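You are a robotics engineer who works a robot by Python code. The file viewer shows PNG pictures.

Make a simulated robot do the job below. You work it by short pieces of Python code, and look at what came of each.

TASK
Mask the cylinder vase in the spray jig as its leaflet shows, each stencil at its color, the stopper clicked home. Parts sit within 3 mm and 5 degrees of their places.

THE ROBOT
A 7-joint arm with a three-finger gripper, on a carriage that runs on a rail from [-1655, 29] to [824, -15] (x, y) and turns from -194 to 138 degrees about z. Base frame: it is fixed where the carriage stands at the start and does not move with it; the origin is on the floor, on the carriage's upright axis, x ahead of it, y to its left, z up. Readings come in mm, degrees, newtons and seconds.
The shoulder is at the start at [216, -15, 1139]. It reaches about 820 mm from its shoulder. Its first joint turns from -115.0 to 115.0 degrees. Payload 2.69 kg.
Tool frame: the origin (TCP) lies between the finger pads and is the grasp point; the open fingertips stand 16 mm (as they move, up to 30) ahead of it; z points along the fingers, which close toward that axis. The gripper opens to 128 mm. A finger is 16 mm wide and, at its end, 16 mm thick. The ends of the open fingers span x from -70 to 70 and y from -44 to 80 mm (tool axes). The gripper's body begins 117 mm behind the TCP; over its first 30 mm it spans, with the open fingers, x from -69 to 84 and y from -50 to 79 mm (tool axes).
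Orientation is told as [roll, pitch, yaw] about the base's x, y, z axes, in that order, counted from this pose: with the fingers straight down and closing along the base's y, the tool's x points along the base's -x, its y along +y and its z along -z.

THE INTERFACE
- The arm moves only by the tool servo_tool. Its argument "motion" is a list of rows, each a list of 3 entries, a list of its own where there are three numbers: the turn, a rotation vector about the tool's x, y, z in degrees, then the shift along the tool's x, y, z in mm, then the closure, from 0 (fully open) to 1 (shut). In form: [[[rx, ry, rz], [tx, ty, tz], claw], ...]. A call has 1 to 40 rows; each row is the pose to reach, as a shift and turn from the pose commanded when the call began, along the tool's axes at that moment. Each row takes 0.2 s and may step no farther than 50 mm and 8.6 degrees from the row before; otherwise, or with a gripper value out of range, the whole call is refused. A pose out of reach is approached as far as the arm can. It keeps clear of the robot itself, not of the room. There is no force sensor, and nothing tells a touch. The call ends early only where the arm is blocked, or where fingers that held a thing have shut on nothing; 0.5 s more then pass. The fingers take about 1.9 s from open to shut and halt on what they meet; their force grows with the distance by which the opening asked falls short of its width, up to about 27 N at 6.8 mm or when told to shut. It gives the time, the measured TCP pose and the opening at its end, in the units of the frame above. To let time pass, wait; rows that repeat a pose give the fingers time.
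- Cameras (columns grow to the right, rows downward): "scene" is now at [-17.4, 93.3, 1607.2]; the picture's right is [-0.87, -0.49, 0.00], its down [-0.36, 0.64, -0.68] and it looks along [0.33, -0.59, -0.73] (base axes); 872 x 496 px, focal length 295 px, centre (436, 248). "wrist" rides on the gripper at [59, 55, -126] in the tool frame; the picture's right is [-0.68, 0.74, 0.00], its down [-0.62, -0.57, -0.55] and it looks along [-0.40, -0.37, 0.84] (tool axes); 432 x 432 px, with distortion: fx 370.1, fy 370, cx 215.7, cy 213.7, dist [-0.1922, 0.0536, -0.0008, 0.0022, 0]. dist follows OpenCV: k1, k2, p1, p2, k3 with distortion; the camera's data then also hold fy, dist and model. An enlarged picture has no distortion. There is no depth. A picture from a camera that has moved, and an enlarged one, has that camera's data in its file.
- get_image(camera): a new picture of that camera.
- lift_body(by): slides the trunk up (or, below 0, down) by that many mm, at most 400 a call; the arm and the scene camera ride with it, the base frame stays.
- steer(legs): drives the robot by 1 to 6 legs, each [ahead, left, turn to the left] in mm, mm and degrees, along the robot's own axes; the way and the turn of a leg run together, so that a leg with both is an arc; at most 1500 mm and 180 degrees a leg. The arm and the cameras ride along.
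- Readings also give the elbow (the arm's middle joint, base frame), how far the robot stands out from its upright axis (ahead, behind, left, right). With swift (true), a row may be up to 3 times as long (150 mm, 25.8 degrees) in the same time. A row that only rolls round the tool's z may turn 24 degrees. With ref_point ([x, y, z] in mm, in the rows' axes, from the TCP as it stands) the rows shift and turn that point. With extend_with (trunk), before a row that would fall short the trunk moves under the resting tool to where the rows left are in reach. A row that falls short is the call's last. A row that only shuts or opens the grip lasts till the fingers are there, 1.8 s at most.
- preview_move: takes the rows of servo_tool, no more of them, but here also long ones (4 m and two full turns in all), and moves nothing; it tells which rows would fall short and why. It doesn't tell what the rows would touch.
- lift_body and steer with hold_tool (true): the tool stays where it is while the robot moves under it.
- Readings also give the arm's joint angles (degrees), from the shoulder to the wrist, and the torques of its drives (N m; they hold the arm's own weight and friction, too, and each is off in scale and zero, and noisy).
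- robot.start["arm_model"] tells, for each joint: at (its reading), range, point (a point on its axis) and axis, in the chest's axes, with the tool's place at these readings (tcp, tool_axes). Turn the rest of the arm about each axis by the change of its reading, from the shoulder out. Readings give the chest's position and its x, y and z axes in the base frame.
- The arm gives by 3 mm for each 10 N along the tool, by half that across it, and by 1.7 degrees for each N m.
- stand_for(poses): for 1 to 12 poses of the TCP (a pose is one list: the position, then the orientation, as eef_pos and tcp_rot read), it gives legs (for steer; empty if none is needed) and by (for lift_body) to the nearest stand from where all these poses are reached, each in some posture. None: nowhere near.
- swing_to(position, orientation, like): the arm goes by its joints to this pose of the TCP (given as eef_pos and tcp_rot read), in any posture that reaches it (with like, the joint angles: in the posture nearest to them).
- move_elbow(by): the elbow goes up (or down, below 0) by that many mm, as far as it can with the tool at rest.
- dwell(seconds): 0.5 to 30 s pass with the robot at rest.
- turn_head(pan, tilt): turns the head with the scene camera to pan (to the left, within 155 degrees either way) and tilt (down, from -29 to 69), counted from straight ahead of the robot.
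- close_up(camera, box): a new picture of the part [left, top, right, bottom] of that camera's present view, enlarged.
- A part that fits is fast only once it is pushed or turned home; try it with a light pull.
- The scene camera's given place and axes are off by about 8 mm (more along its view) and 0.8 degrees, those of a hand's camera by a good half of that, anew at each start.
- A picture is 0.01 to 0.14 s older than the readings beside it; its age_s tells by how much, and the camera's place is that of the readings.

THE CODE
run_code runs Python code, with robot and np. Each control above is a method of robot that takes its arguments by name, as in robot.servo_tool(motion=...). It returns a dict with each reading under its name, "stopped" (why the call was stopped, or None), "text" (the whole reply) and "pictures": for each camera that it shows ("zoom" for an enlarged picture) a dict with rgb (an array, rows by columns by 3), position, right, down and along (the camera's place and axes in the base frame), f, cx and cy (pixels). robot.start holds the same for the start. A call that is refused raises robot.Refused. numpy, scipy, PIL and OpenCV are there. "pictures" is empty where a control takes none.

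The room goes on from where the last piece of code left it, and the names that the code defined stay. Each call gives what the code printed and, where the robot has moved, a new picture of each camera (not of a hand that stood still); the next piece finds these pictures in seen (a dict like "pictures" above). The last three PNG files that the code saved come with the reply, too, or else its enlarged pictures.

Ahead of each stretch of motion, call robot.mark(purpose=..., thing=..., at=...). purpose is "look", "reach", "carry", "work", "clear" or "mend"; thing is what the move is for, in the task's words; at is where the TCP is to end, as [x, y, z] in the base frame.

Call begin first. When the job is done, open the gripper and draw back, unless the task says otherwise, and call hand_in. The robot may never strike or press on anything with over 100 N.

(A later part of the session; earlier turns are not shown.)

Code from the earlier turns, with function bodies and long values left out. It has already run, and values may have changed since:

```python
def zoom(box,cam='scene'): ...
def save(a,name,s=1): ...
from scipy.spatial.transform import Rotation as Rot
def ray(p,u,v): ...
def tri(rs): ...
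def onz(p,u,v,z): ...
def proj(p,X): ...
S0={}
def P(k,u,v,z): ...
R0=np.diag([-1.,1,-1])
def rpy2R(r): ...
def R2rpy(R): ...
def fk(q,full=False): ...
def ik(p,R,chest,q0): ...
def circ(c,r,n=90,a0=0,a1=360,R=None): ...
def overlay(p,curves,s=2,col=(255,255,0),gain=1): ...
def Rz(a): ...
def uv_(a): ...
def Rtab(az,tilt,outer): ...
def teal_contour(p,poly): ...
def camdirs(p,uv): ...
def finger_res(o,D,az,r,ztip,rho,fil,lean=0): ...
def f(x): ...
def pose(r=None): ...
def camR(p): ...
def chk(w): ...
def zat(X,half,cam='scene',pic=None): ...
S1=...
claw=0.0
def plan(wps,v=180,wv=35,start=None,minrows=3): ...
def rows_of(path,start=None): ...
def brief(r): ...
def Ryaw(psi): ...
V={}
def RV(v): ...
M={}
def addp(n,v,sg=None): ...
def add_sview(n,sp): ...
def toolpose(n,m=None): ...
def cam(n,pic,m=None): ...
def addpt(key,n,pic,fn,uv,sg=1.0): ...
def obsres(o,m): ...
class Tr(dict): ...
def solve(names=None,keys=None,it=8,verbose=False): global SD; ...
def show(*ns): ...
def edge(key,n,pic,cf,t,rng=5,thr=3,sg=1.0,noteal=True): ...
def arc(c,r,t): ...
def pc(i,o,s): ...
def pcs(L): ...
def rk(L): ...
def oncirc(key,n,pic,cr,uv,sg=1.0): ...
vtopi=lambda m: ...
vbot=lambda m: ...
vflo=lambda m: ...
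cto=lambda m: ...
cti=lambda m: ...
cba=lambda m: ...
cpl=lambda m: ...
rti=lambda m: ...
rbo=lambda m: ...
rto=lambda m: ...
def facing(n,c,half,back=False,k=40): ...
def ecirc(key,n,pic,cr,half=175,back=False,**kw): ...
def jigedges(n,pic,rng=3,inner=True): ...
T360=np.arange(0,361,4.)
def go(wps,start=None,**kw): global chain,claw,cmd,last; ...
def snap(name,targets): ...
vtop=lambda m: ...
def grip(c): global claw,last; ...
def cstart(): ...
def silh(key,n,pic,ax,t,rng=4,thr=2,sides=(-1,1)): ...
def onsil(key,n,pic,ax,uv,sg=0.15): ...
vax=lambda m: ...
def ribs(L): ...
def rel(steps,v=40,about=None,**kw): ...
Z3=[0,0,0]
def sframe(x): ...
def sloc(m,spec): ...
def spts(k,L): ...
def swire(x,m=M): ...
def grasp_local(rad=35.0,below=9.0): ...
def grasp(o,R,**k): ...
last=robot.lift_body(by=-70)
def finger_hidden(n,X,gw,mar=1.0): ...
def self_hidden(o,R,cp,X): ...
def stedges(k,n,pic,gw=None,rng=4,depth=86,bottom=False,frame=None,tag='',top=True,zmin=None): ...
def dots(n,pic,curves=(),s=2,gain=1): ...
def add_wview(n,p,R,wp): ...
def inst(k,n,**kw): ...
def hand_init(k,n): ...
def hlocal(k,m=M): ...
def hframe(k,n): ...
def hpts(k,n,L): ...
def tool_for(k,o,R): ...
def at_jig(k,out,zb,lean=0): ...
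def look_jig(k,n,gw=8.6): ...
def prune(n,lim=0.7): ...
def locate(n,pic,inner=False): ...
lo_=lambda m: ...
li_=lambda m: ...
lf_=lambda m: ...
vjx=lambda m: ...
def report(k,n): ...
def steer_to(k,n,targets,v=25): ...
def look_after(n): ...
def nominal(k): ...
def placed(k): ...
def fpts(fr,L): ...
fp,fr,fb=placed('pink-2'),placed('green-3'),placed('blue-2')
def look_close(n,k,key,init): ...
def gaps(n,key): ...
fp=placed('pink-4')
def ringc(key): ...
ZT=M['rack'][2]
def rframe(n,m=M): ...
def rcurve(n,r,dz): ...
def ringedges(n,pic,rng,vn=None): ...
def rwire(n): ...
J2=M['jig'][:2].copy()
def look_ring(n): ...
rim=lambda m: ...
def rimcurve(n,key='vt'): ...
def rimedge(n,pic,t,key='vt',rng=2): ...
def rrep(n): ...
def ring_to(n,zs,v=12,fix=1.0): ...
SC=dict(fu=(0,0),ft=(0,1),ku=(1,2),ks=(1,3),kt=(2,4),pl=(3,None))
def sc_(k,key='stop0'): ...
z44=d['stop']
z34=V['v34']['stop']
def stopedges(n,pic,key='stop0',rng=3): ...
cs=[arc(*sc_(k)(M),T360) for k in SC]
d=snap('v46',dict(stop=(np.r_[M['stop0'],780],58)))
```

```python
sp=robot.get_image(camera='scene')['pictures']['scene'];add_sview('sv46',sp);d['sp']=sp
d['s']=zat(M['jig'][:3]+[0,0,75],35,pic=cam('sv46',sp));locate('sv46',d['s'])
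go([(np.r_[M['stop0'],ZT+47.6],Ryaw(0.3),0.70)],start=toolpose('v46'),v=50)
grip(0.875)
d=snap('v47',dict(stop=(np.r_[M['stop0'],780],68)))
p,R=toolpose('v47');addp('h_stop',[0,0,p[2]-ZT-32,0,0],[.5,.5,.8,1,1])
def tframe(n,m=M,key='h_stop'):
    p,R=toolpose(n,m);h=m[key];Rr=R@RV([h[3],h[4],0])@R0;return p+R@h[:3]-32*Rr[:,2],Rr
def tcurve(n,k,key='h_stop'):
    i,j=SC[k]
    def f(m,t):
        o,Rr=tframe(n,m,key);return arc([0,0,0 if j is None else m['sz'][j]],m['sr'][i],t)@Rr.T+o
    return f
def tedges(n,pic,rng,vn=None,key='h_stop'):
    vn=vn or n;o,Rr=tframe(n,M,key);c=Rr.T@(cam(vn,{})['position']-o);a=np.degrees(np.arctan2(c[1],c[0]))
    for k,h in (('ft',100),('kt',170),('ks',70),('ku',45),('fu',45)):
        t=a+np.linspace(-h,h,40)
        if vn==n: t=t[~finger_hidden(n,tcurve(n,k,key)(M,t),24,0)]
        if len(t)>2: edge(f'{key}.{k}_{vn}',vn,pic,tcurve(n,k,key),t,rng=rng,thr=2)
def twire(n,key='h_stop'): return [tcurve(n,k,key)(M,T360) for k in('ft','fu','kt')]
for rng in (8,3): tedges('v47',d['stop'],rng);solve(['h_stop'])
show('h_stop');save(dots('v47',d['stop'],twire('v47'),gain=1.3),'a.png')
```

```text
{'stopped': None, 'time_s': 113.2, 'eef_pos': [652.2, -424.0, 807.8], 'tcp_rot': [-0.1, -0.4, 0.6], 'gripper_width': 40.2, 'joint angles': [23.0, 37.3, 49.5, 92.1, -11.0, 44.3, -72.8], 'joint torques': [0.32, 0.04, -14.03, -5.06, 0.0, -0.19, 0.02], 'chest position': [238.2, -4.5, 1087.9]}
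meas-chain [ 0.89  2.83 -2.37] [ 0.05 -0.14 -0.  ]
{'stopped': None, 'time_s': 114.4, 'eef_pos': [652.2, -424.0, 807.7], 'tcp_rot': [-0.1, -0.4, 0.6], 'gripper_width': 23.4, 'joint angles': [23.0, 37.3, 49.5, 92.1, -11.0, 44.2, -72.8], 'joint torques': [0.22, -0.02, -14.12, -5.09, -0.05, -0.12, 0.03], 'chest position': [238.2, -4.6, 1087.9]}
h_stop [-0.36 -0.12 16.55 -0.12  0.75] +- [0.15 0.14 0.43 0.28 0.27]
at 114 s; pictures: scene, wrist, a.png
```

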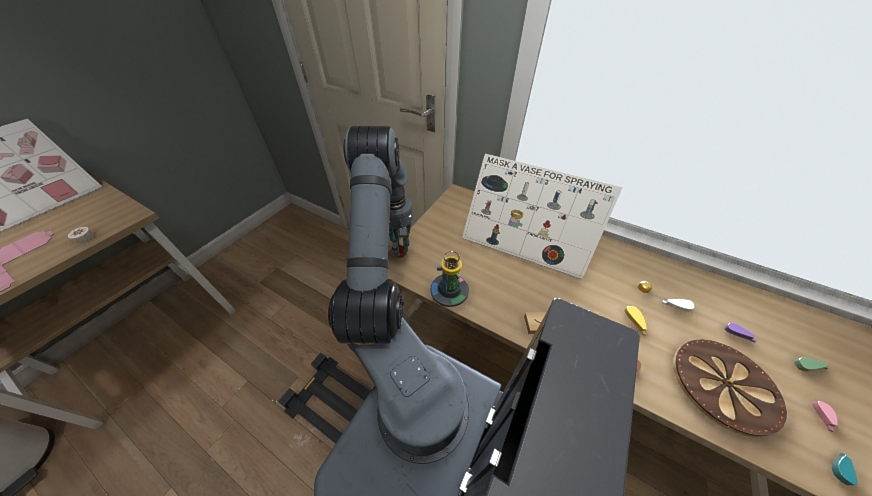

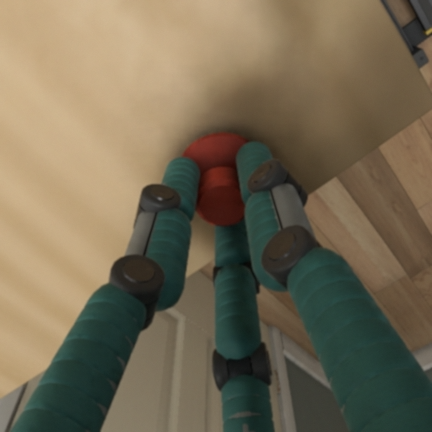

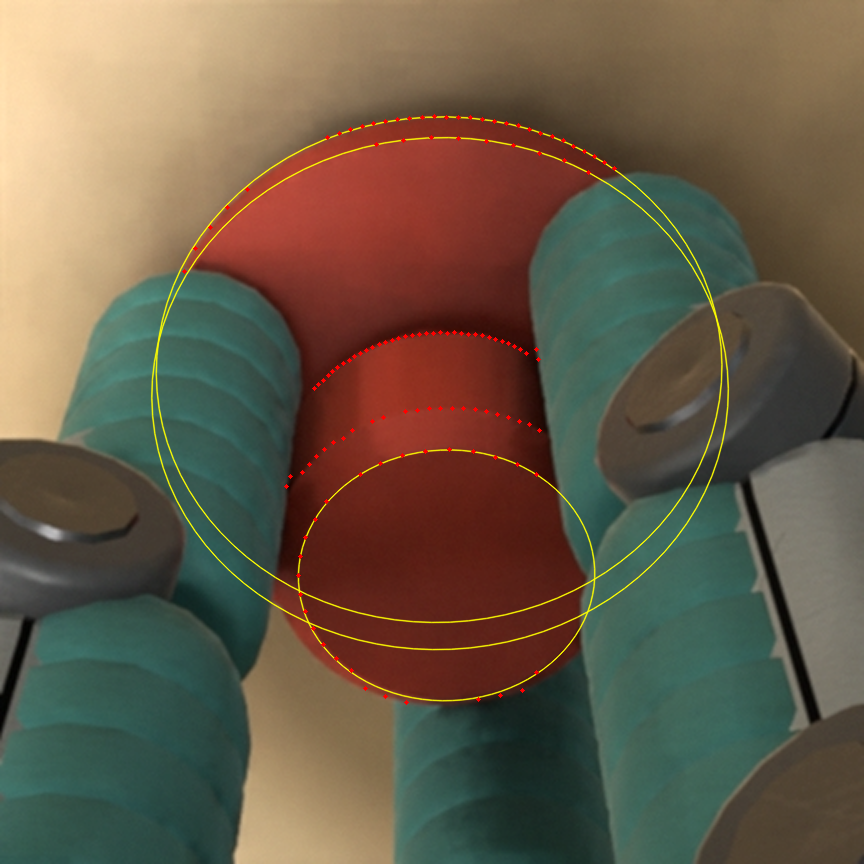

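```python
addp('vt2',[433.8,-375.5,920.5],[1.5,1.5,1]);addp('vr',[19.5,21.7,-1.0],[.5,.5,.5])
rin=lambda m:(m['vt2']+[0,0,m['vr'][2]],m['vr'][0])
z45=V['v45']['top']
for rng in (4,2):
    edge('vin_v45','v45',z45,lambda m,t:arc(*rin(m),t),np.linspace(0,352,45),rng=rng)
    edge('vin_sv46','sv46',V['v46']['s'],lambda m,t:arc(*rin(m),t),np.linspace(0,352,45),rng=rng*.6)
    rimedge('v45',z45,np.linspace(0,352,45),key='vt2',rng=rng)
    solve(['vt2','vr','d_v45','d_sv46'])
show('vt2','vr')
robot.mark(purpose='carry',thing='stopper',at=[*M['vt2'][:2],957.3])
Rp=Ryaw(0.3)@RV([0,-0.4,0])
go([([651.5,-424.5,840],Rp,claw,90),([600,-413,955],Rp,claw),([500,-390,988],Rp,claw),(np.r_[M['vt2'][:2]+[3,-1],986],Rp,claw,120),(np.r_[M['vt2'][:2],972],Rp,claw,40)],start=cstart(),v=170)
def look_stop(n,key='h_stop'):
    J_=M['jig'][:3]
    d=snap(n,dict(jig=(J_+[0,0,8],80)));o,_=tframe(n,M,key);d['stop']=zat(o+[0,0,12],72,'wrist',cam(n,d['w']))
    sp=robot.get_image(camera='scene')['pictures']['scene'];add_sview('s'+n,sp);d['sp']=sp
    d['s']=zat(J_+[0,0,75],35,pic=cam('s'+n,sp));locate(n,d['jig']);locate('s'+n,d['s']);d['st']=zat(J_+[0,0,145],17,pic=cam('s'+n,sp));return d
def trep(n,key='h_stop'):
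    o,Rr=tframe(n,M,key);f_=o+Rr[:,2]*M['sz'][0];print('flange underside from rim',f_-M['vt2'],'tilt',Rot.from_matrix(Rr).as_rotvec(degrees=True),'tcp',toolpose(n)[0]);return f_,Rr
d=look_stop('v48')
tedges('v48',d['stop'],3);solve(['h_stop']);show('h_stop');trep('v48')
save(np.hstack([dots('v48',d['stop'],twire('v48')+[rimcurve('v48','vt2')(M,T360)],gain=1.3),dots('v45',z45,[arc(*rin(M),T360)],gain=1.3)]),'a.png')
save(dots('sv48',d['st'],twire('v48')+[rimcurve('sv48','vt2')(M,T360)],1.5),'b.png')
```

```text
vt2 [ 434.13 -375.96  919.44] +- [0.2  0.24 0.44]
vr [19.2  21.7  -0.12] +- [0.07 0.5  0.25]
{'stopped': None, 'time_s': 117.9, 'eef_pos': [433.4, -377.2, 972.3], 'tcp_rot': [0.2, -0.3, 0.2], 'gripper_width': 23.4, 'joint angles': [34.8, 54.4, 8.7, 119.1, -16.2, 61.3, -106.0], 'joint torques': [0.01, 0.17, -8.38, -5.82, -0.04, -0.16, 0.08], 'chest position': [238.3, -4.6, 1088.3]}
meas-chain [-0.85  1.32 -2.77] [ 0.23  0.13 -0.21]
h_stop [-0.45 -0.19 16.81 -0.21  0.69] +- [0.11 0.1  0.31 0.19 0.18]
flange underside from rim [-0.55 -0.59 16.52] tilt [0.43 0.44 0.18] tcp [ 433.2  -376.57  973.  ]
at 118 s; pictures: scene, wrist, a.png, b.png
```

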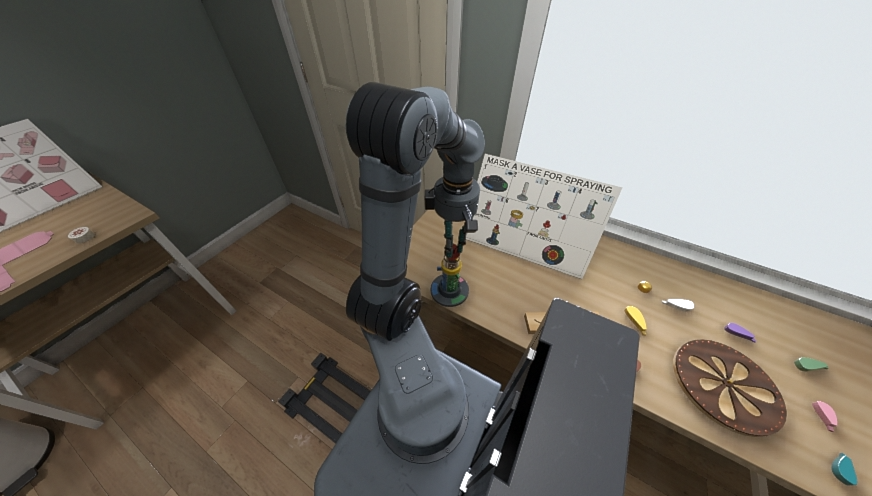

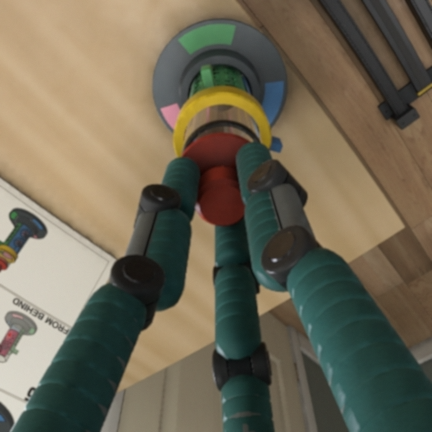

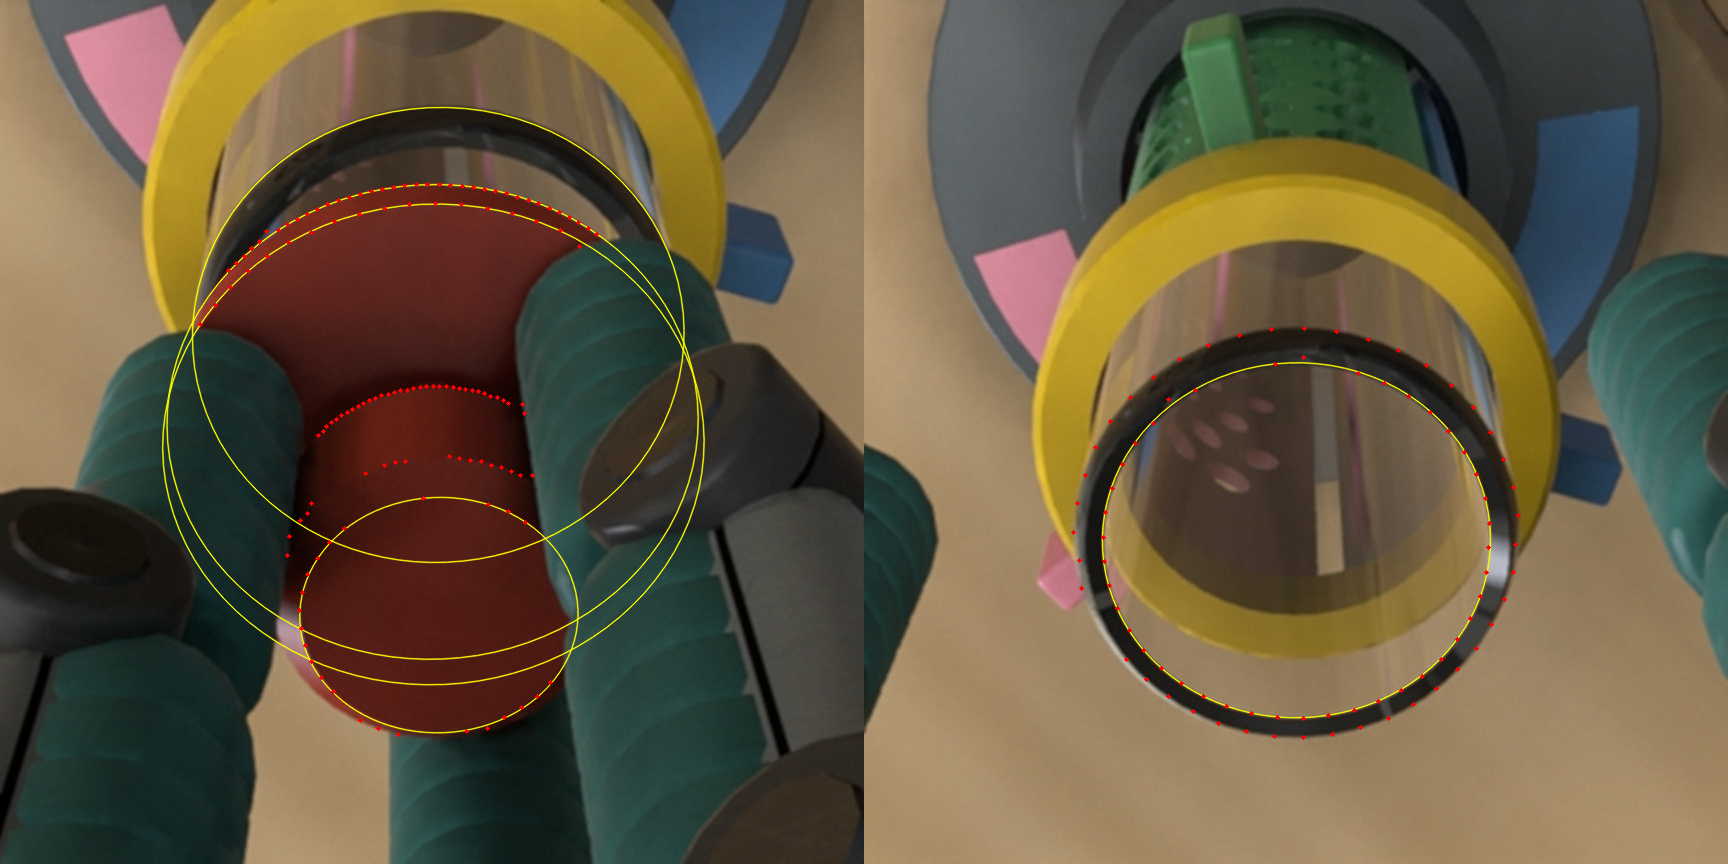

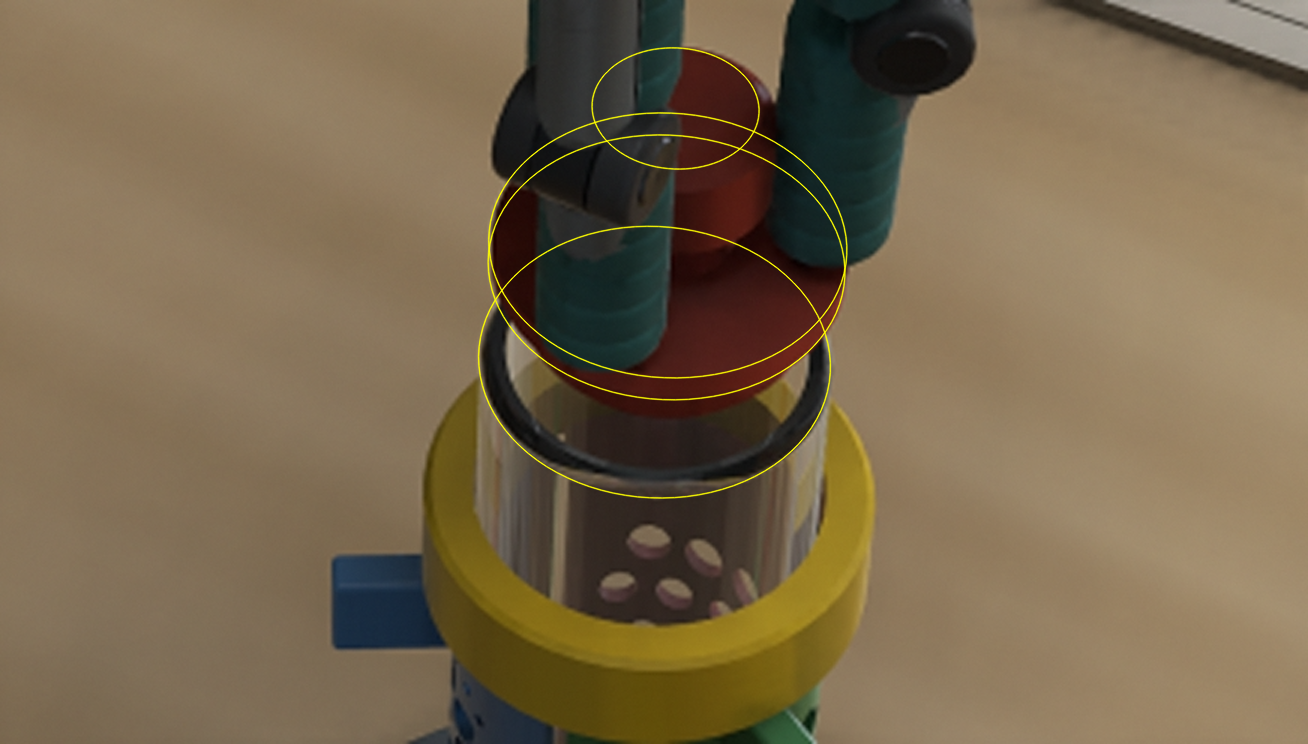

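```python
f_,Rr=trep('v48');AX=np.array([434.0,-375.85]);HOME=920.0
r_=-Rot.from_matrix(Rr).as_rotvec(degrees=True)*[1,1,0]*0.6
robot.mark(purpose='work',thing='stopper',at=[*AX,957])
rel([(np.r_[AX,HOME+11]-f_,r_,claw),(np.r_[AX,HOME-0.5]-f_,r_,claw)],v=14,about=f_)
d=look_stop('v49');trep('v49')
save(np.hstack([dots('v49',d['stop'],twire('v49'),gain=1.3),dots('v49',d['jig'],gain=1.3)]),'a.png')
save(np.hstack([dots('sv49',d['st'],twire('v49')+[rimcurve('sv49','vt2')(M,T360)],2)[:,450:1300],overlay(d['st'],[],2,gain=1.5)[:,450:1300]]),'b.png')
```

```text
flange underside from rim [-0.55 -0.59 16.52] tilt [0.43 0.44 0.18] tcp [ 433.2  -376.57  973.  ]
{'stopped': None, 'time_s': 119.6, 'eef_pos': [433.9, -374.9, 956.9], 'tcp_rot': [-0.3, -0.5, 0.2], 'gripper_width': 23.4, 'joint angles': [34.2, 55.6, 9.9, 121.7, -14.2, 56.1, -105.2], 'joint torques': [0.24, 0.01, -7.12, -5.67, -0.2, 0.05, 0.1], 'chest position': [238.2, -4.4, 1088.4]}
meas-chain [-0.62  2.78 -1.71] [-0.01  0.19 -0.21]
flange underside from rim [-0.39  0.49  1.62] tilt [-0.18  0.21  0.23] tcp [ 433.22 -375.1   958.09]
at 120 s; pictures: scene, wrist, a.png, b.png
```

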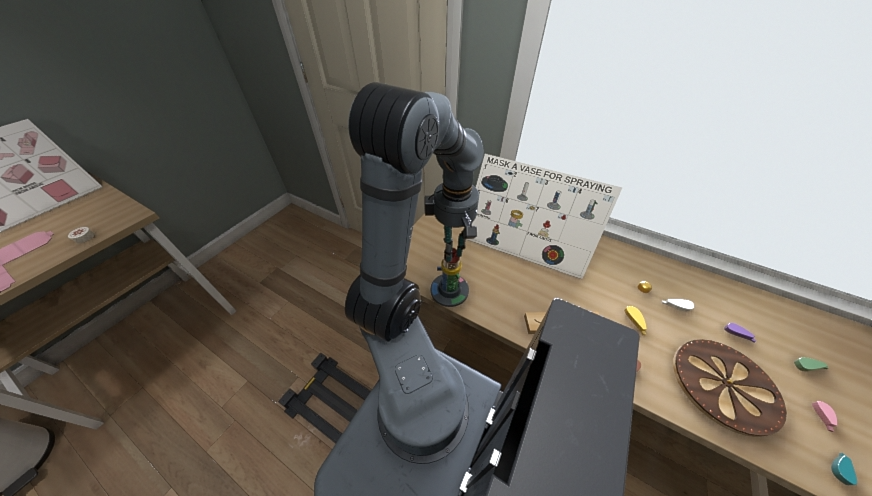

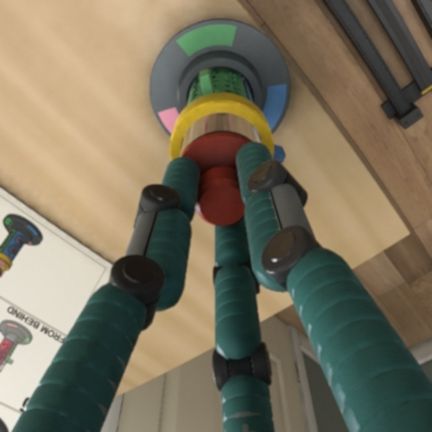

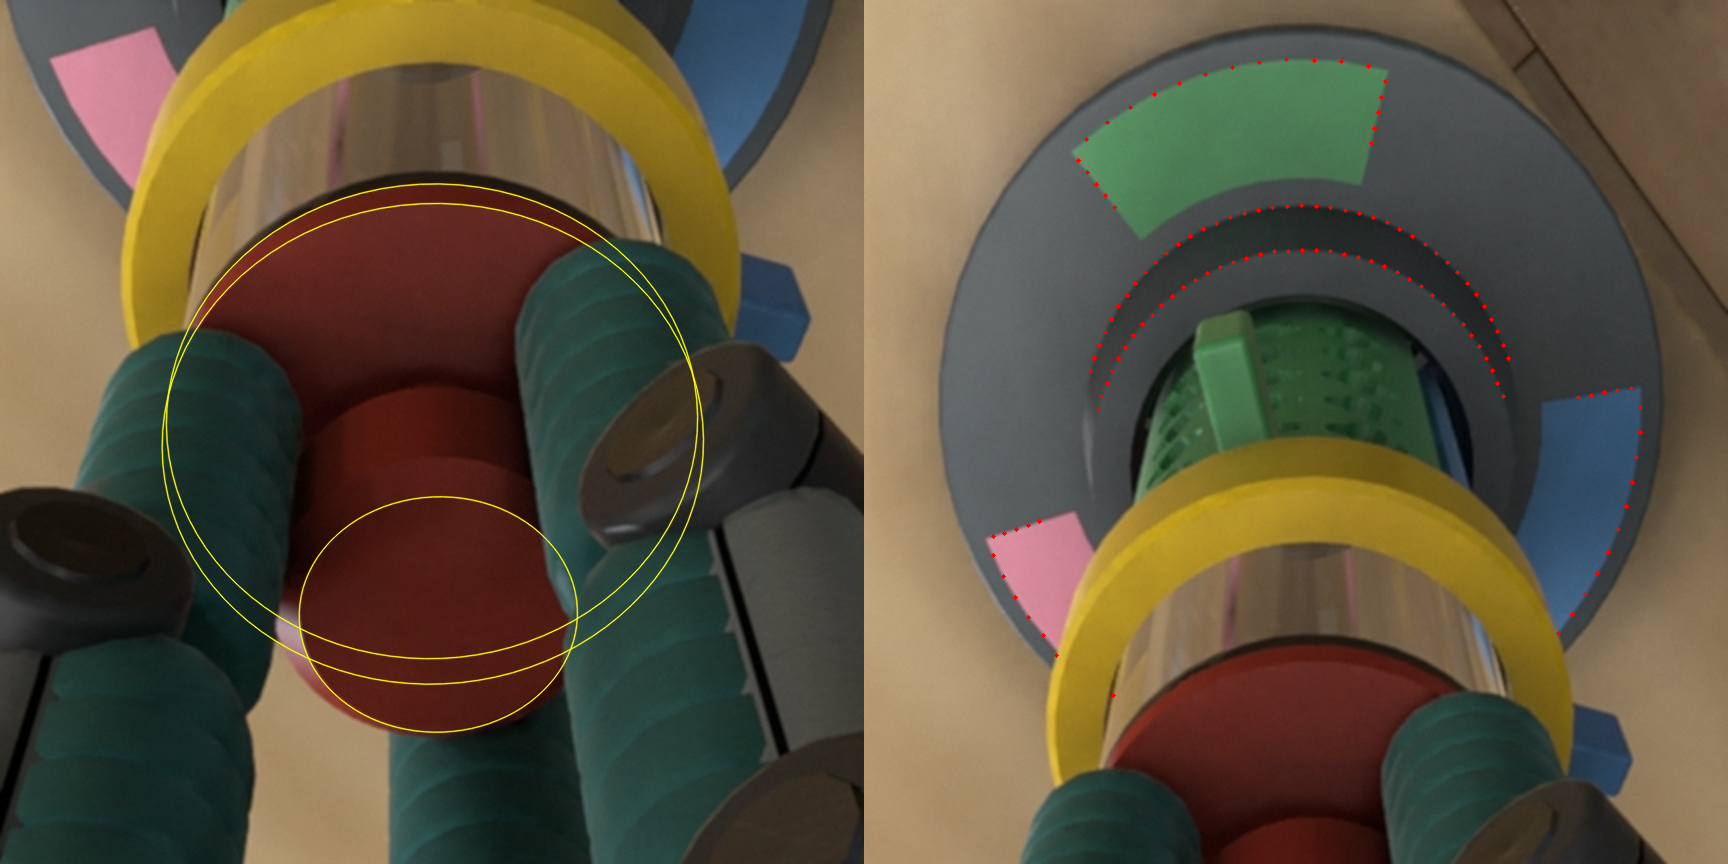

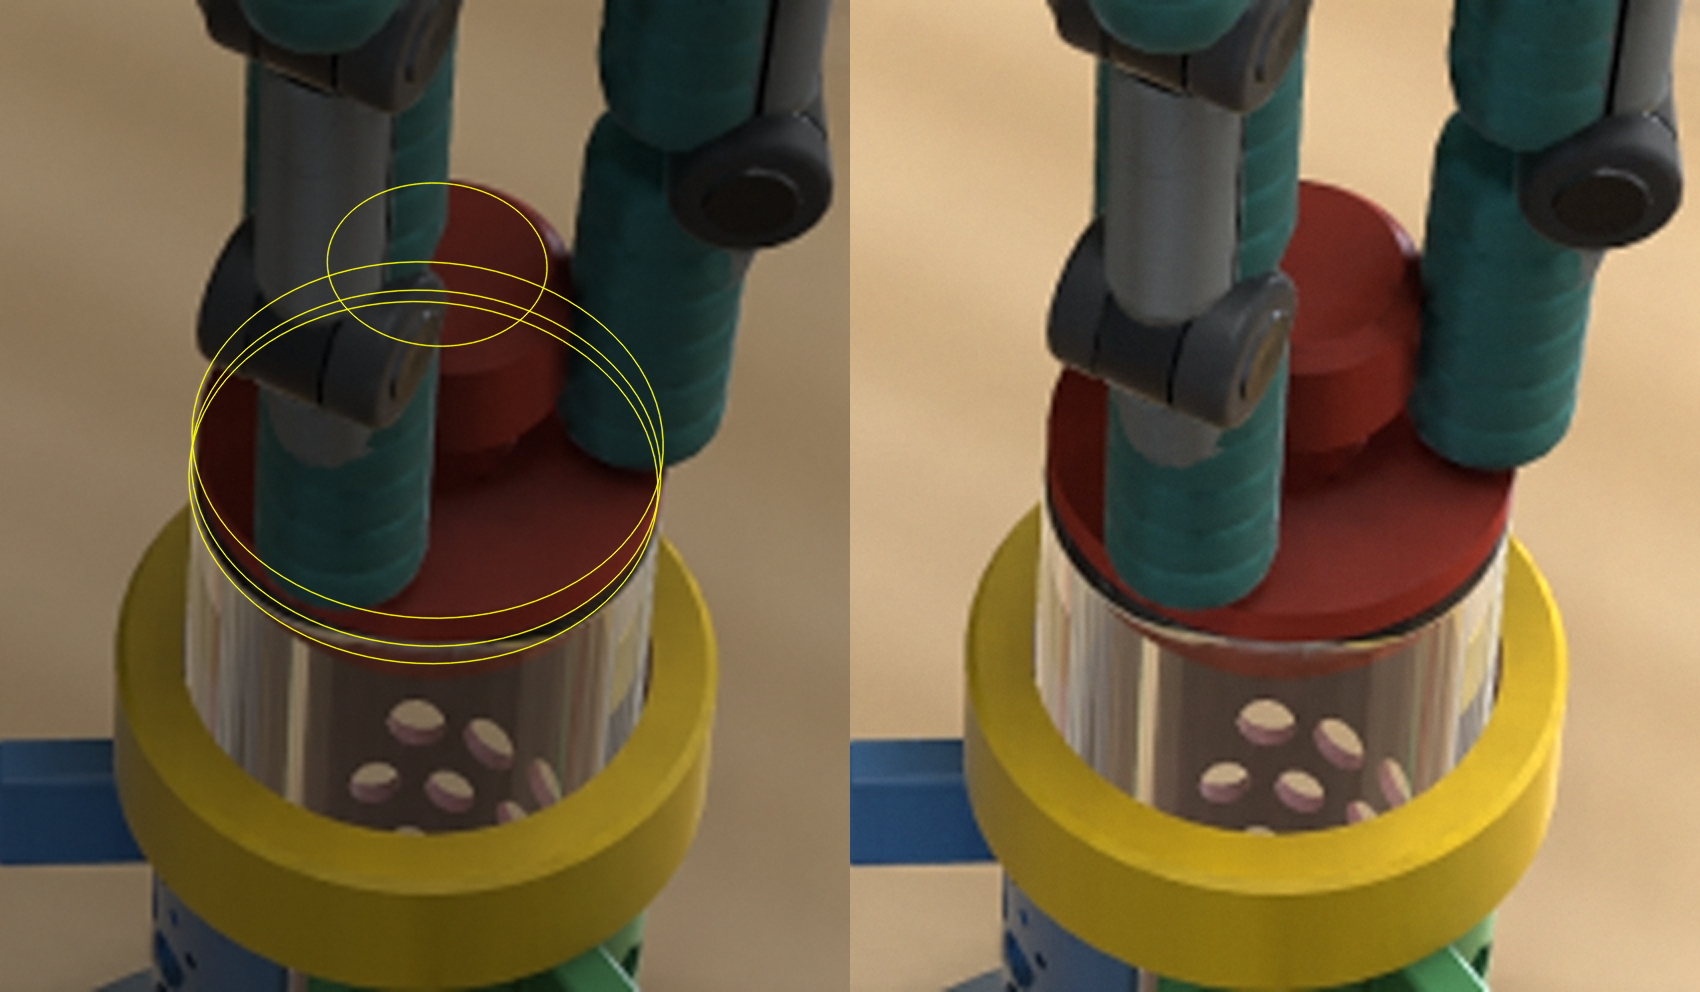

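```python
import inspect
print(last['text'][:1500] if isinstance(last,dict) and 'text' in last else last)
print(cstart(), claw)
d=look_stop('v50')
print(d.keys())
try:
    trep('v50')
except Exception as e: print('err',e)
save(d['stop']['rgb'],'a.png'); save(d['st']['rgb'],'b.png'); save(d['s']['rgb'],'c.png')
```

```text
time_s: 119.6
eef_pos: [433.9, -374.9, 956.9]
tcp_rot: [-0.3, -0.5, 0.2]
gripper_width: 23.4
joint angles: [34.2, 55.6, 9.9, 121.7, -14.2, 56.1, -105.2]
joint torques: [0.24, 0.01, -7.12, -5.67, -0.2, 0.05, 0.1]
elbow: [430.1, -174.8, 1366.4]
joints allow a turn about the tool's z of: [280.0, -70.0]
trunk travel left (down, up): [-706.0, 284.0]
robot x, y, heading: [239.2, 0.0, 0.2]
stands out: [798.0, 2106.0, 234.0, 421.0]
chest position: [238.2, -4.4, 1088.4]
chest axes: [[1.0, 0.0016, 0.0], [-0.0016, 1.0, -0.0002], [0.0, 0.0002, 1.0]]
head pan, tilt: [-60.6, 47.2]
(array([ 434.29, -375.55,  955.82]), array([[-1.  , -0.  ,  0.01],
       [-0.  ,  1.  , -0.  ],
       [-0.01, -0.  , -1.  ]])) 0.875
dict_keys(['p', 'R', 'cmd', 'w', 'r', 'jig', 'stop', 'sp', 's', 'st'])
flange underside from rim [-0.38  0.49  1.59] tilt [-0.18  0.21  0.24] tcp [ 433.23 -375.11  958.06]
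at 120 s; pictures: a.png, b.png, c.png
```

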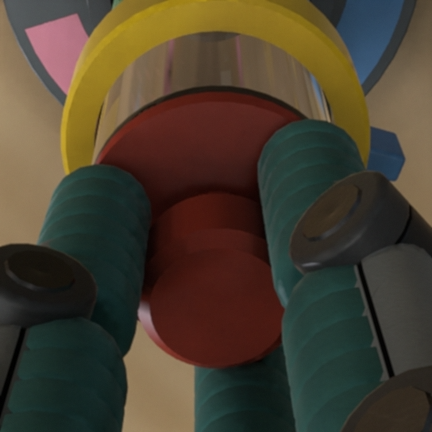

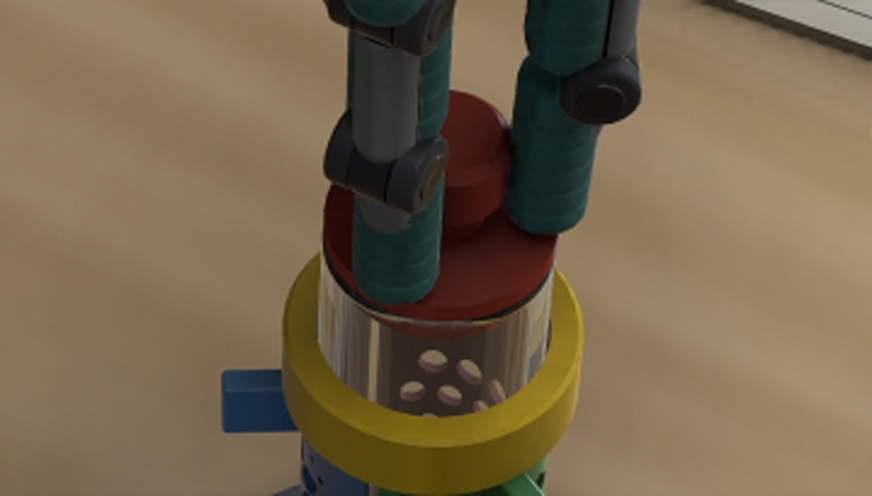

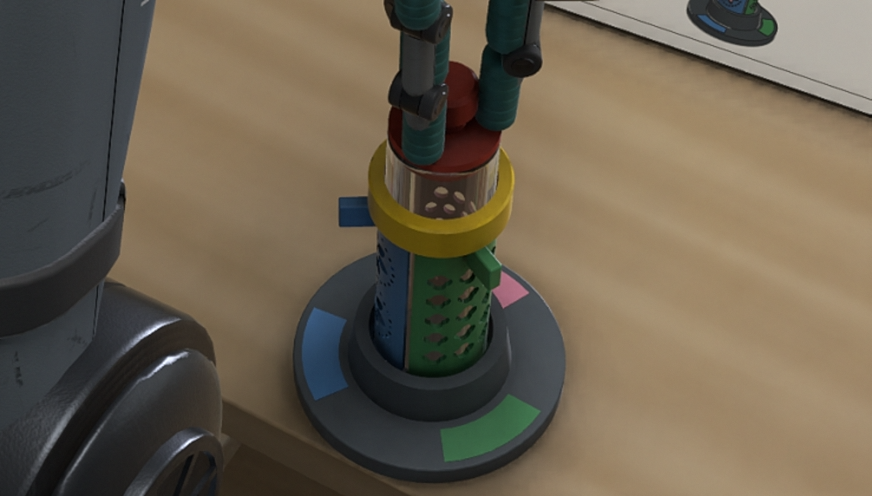

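```python
d50=d
robot.mark(purpose='work',thing='stopper',at=[434,-375.5,955])
r=rel([([0,0,-6.5],Z3,claw)],v=8)
print(last['text'][:400], last['stopped'])
d=look_stop('v51'); d51=d
trep('v51'); print(cstart()[0])
save(d['stop']['rgb'],'a.png'); save(d['st']['rgb'],'b.png'); save(d['s']['rgb'],'c.png')
```

```text
{'stopped': None, 'time_s': 121.1, 'eef_pos': [433.8, -375.2, 956.7], 'tcp_rot': [-0.6, -0.7, 0.1], 'gripper_width': 23.4, 'joint angles': [34.2, 55.5, 10.1, 121.7, -14.1, 55.7, -105.0], 'joint torques': [0.76, 0.27, -2.27, -1.02, -0.21, -0.53, 0.01], 'chest position': [238.8, -3.7, 1089.5]}
meas-chain [-0.73  2.48  4.59] [-0.31 -0.01 -0.31]
time_s: 121.1
eef_pos: [433.8, -375.2, 956.7]
tcp_rot: [-0.6, -0.7, 0.1]
gripper_width: 23.4
joint angles: [34.2, 55.5, 10.1, 121.7, -14.1, 55.7, -105.0]
joint torques: [0.76, 0.27, -2.27, -1.02, -0.21, -0.53, 0.01]
elbow: [431.8, -175.2, 1366.5]
joints allow a turn about the tool's z of: [280.0, -70.0]
trunk travel left (down, up): [-706.0, 284.0]
robot x, y, heading: [239.3, 0.0, 0.2]
stands out None
flange underside from rim [-0.49  0.11  1.  ] tilt [-0.42  0.1   0.18] tcp [ 433.04 -375.33  957.47]
[ 434.36 -375.53  950.49]
at 121 s; pictures: scene, wrist, a.png, b.png, c.png
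```

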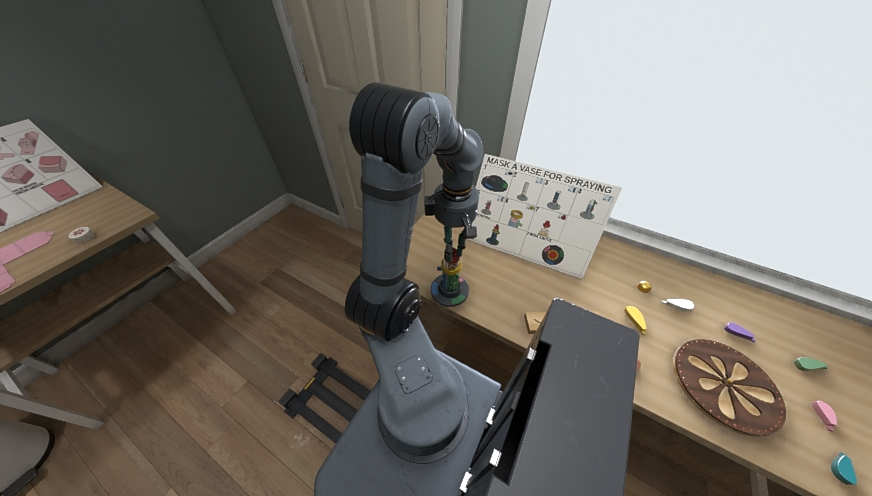

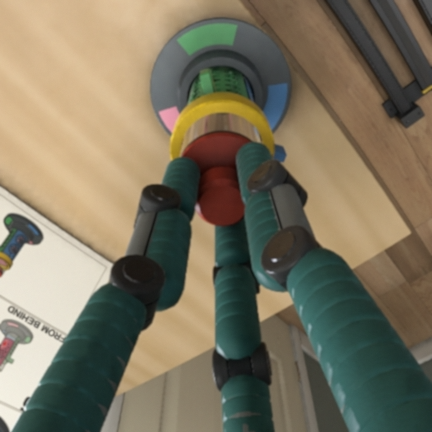

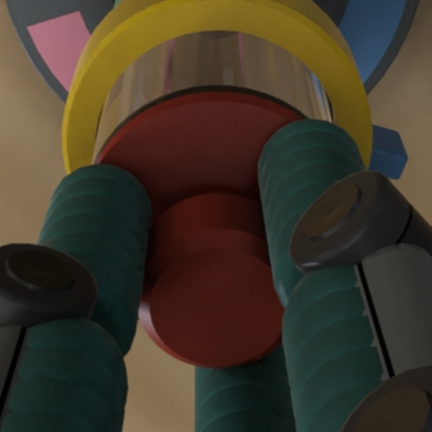

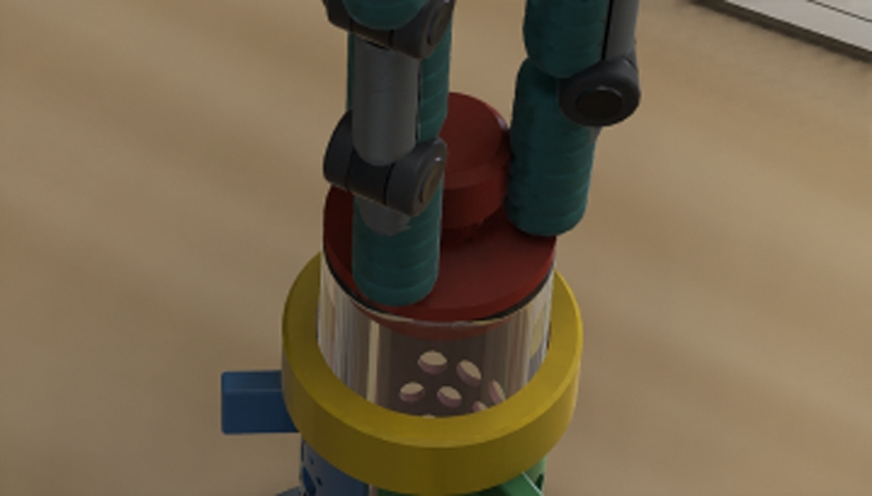

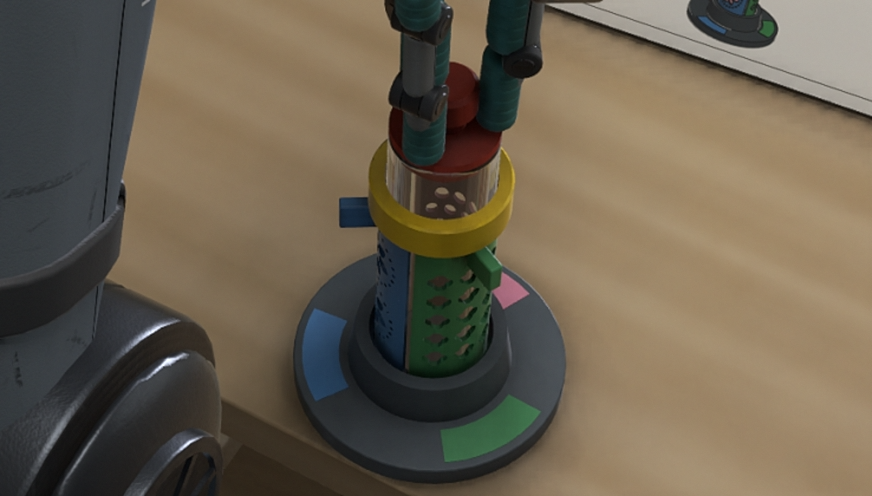

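```python
z1=robot.close_up(camera='scene',box=[474,195,584,275])['pictures']['zoom']
save(z1['rgb'],'a.png')
from PIL import Image
im=Image.fromarray(d51['st']['rgb']).crop((300,200,590,365)).resize((1160,660),Image.BICUBIC)
a=np.clip((np.array(im)/255.)**0.7*255*1.2,0,255).astype(np.uint8)
save(a,'b.png')
z2=robot.close_up(camera='wrist',box=[0,200,100,400])['pictures']['zoom']
save(z2['rgb'],'c.png')
print({k:M[k] for k in M if 'stop' in k or k.startswith('vt')})
```

```text
{'vt': array([ 433.29, -375.11,  920.77]), 'stop0': array([ 651.34, -424.52]), 'h_stop': array([-0.45, -0.19, 16.81, -0.21,  0.69]), 'vt2': array([ 434.13, -375.96,  919.44])}
at 121 s; pictures: a.png, b.png, c.png
```

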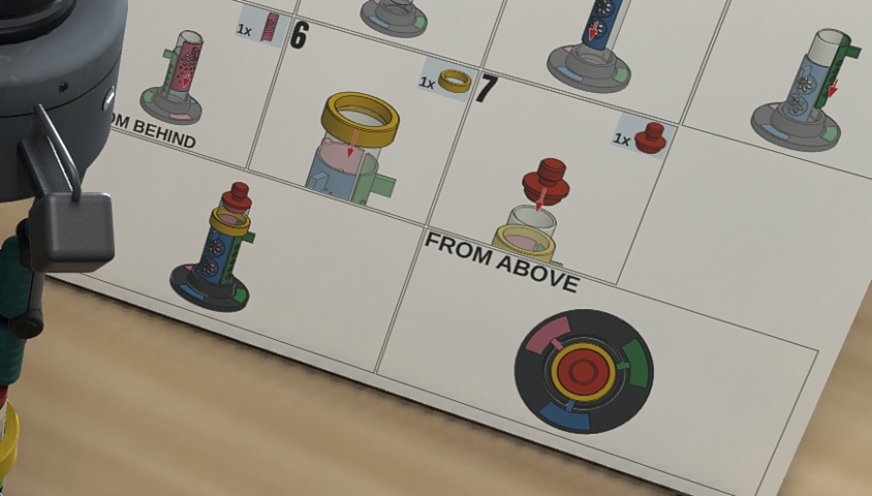

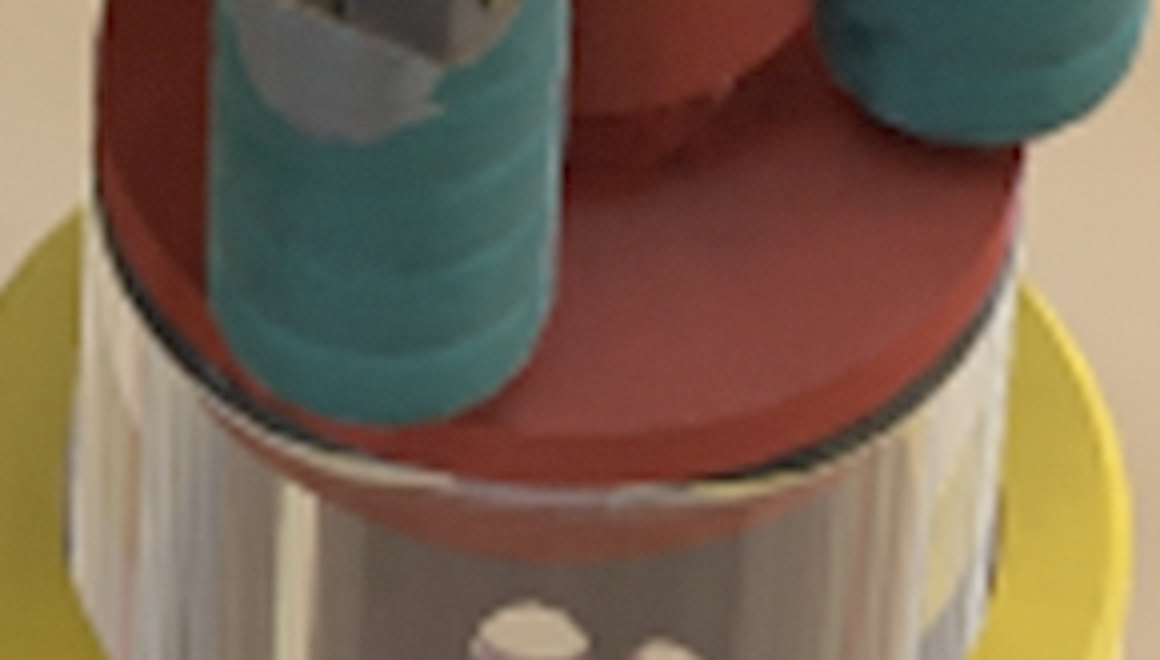

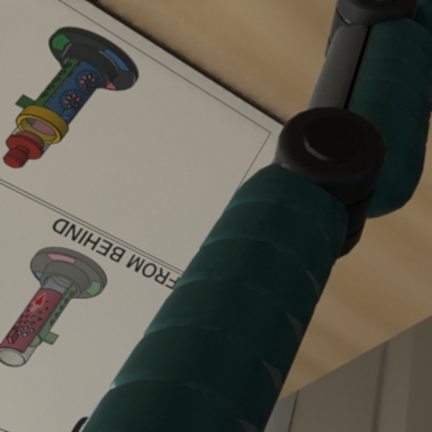

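```python
robot.mark(purpose='work',thing='stopper',at=[434,-375.5,956])
r=rel([([0,0,-3.2],Z3,claw)],v=8)
print(last['eef_pos'],last['joint torques'],last['stopped'],cstart()[0])
d52=look_stop('v52'); trep('v52')
save(d52['stop']['rgb'],'a.png'); save(d52['st']['rgb'],'b.png')
```

```text
{'stopped': None, 'time_s': 122.2, 'eef_pos': [433.5, -375.1, 957.4], 'tcp_rot': [-0.8, -0.5, 0.1], 'gripper_width': 23.4, 'joint angles': [34.0, 55.6, 10.2, 121.8, -14.0, 55.2, -104.7], 'joint torques': [1.32, 0.08, 0.21, -0.38, -0.19, -0.35, -0.03], 'chest position': [238.5, -3.3, 1089.5]}
meas-chain [-1.04  2.58  8.49] [-0.51  0.19 -0.31]
[433.5, -375.1, 957.4] [1.32, 0.08, 0.21, -0.38, -0.19, -0.35, -0.03] None [ 434.14 -375.39  949.1 ]
flange underside from rim [-0.26 -0.39  0.83] tilt [-0.67  0.18  0.14] tcp [ 433.33 -375.66  957.29]
at 122 s; pictures: scene, wrist, a.png, b.png
```

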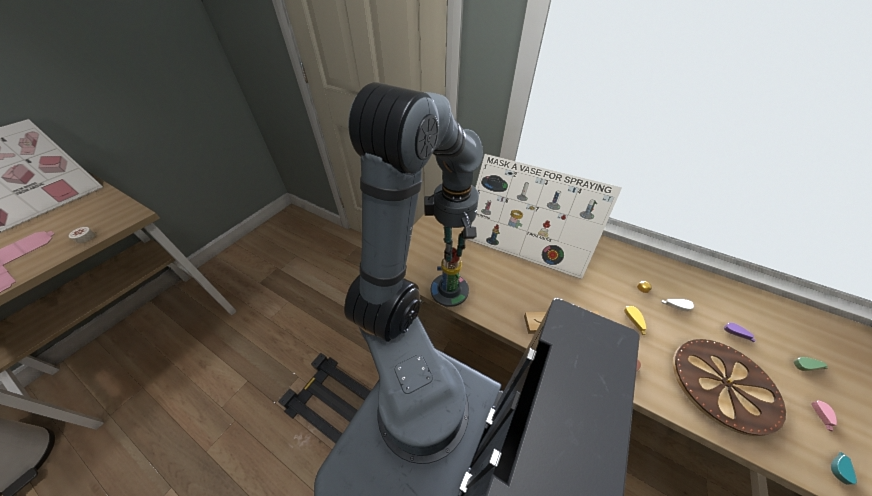

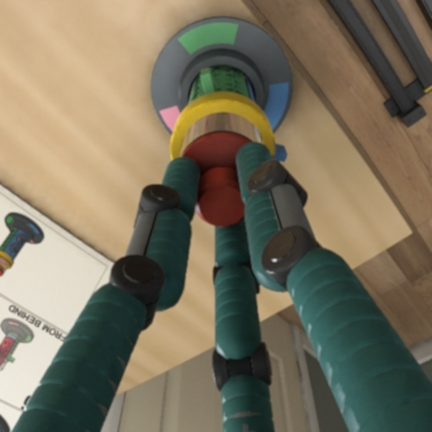

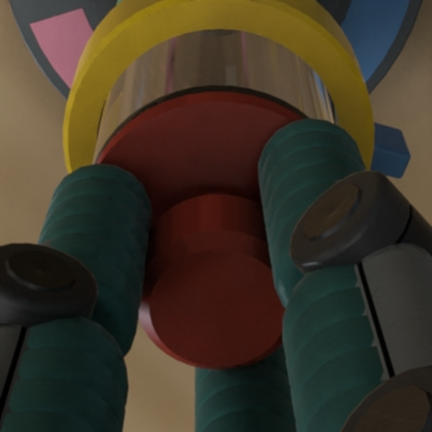

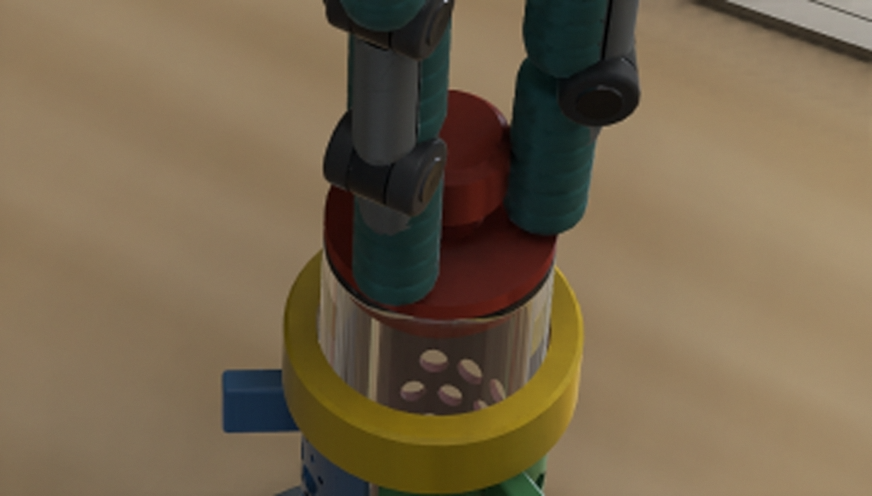

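```python
robot.mark(purpose='work',thing='stopper',at=[434,-375.5,960.5])
r=rel([([0,0,10.0],Z3,claw),([0,0,14.0],Z3,claw)],v=12)
print(last['eef_pos'],last['joint torques'],last['stopped'],cstart()[0])
d53=look_stop('v53'); trep('v53')
save(np.hstack([d52['stop']['rgb'],d53['stop']['rgb']]),'a.png'); save(np.hstack([d52['st']['rgb'][:,200:636],d53['st']['rgb'][:,200:636]]),'b.png');save(np.hstack([d52['s']['rgb'][:,220:656],d53['s']['rgb'][:,220:656]]),'c.png')
```

```text
{'stopped': None, 'time_s': 124.1, 'eef_pos': [433.2, -376.4, 961.2], 'tcp_rot': [-0.4, -0.5, 0.1], 'gripper_width': 23.4, 'joint angles': [34.4, 55.2, 9.7, 121.3, -14.5, 56.8, -105.2], 'joint torques': [0.61, -0.65, -7.86, -6.44, -0.03, 0.13, -0.01], 'chest position': [238.4, -5.8, 1089.6]}
meas-chain [-1.31  1.3  -1.71] [-0.11  0.19 -0.31]
[433.2, -376.4, 961.2] [0.61, -0.65, -7.86, -6.44, -0.03, 0.13, -0.01] None [ 433.9  -375.49  963.66]
flange underside from rim [ 0.04 -0.84  4.06] tilt [-0.22  0.21  0.18] tcp [ 433.65 -376.41  960.53]
at 124 s; pictures: scene, wrist, a.png, b.png, c.png
```

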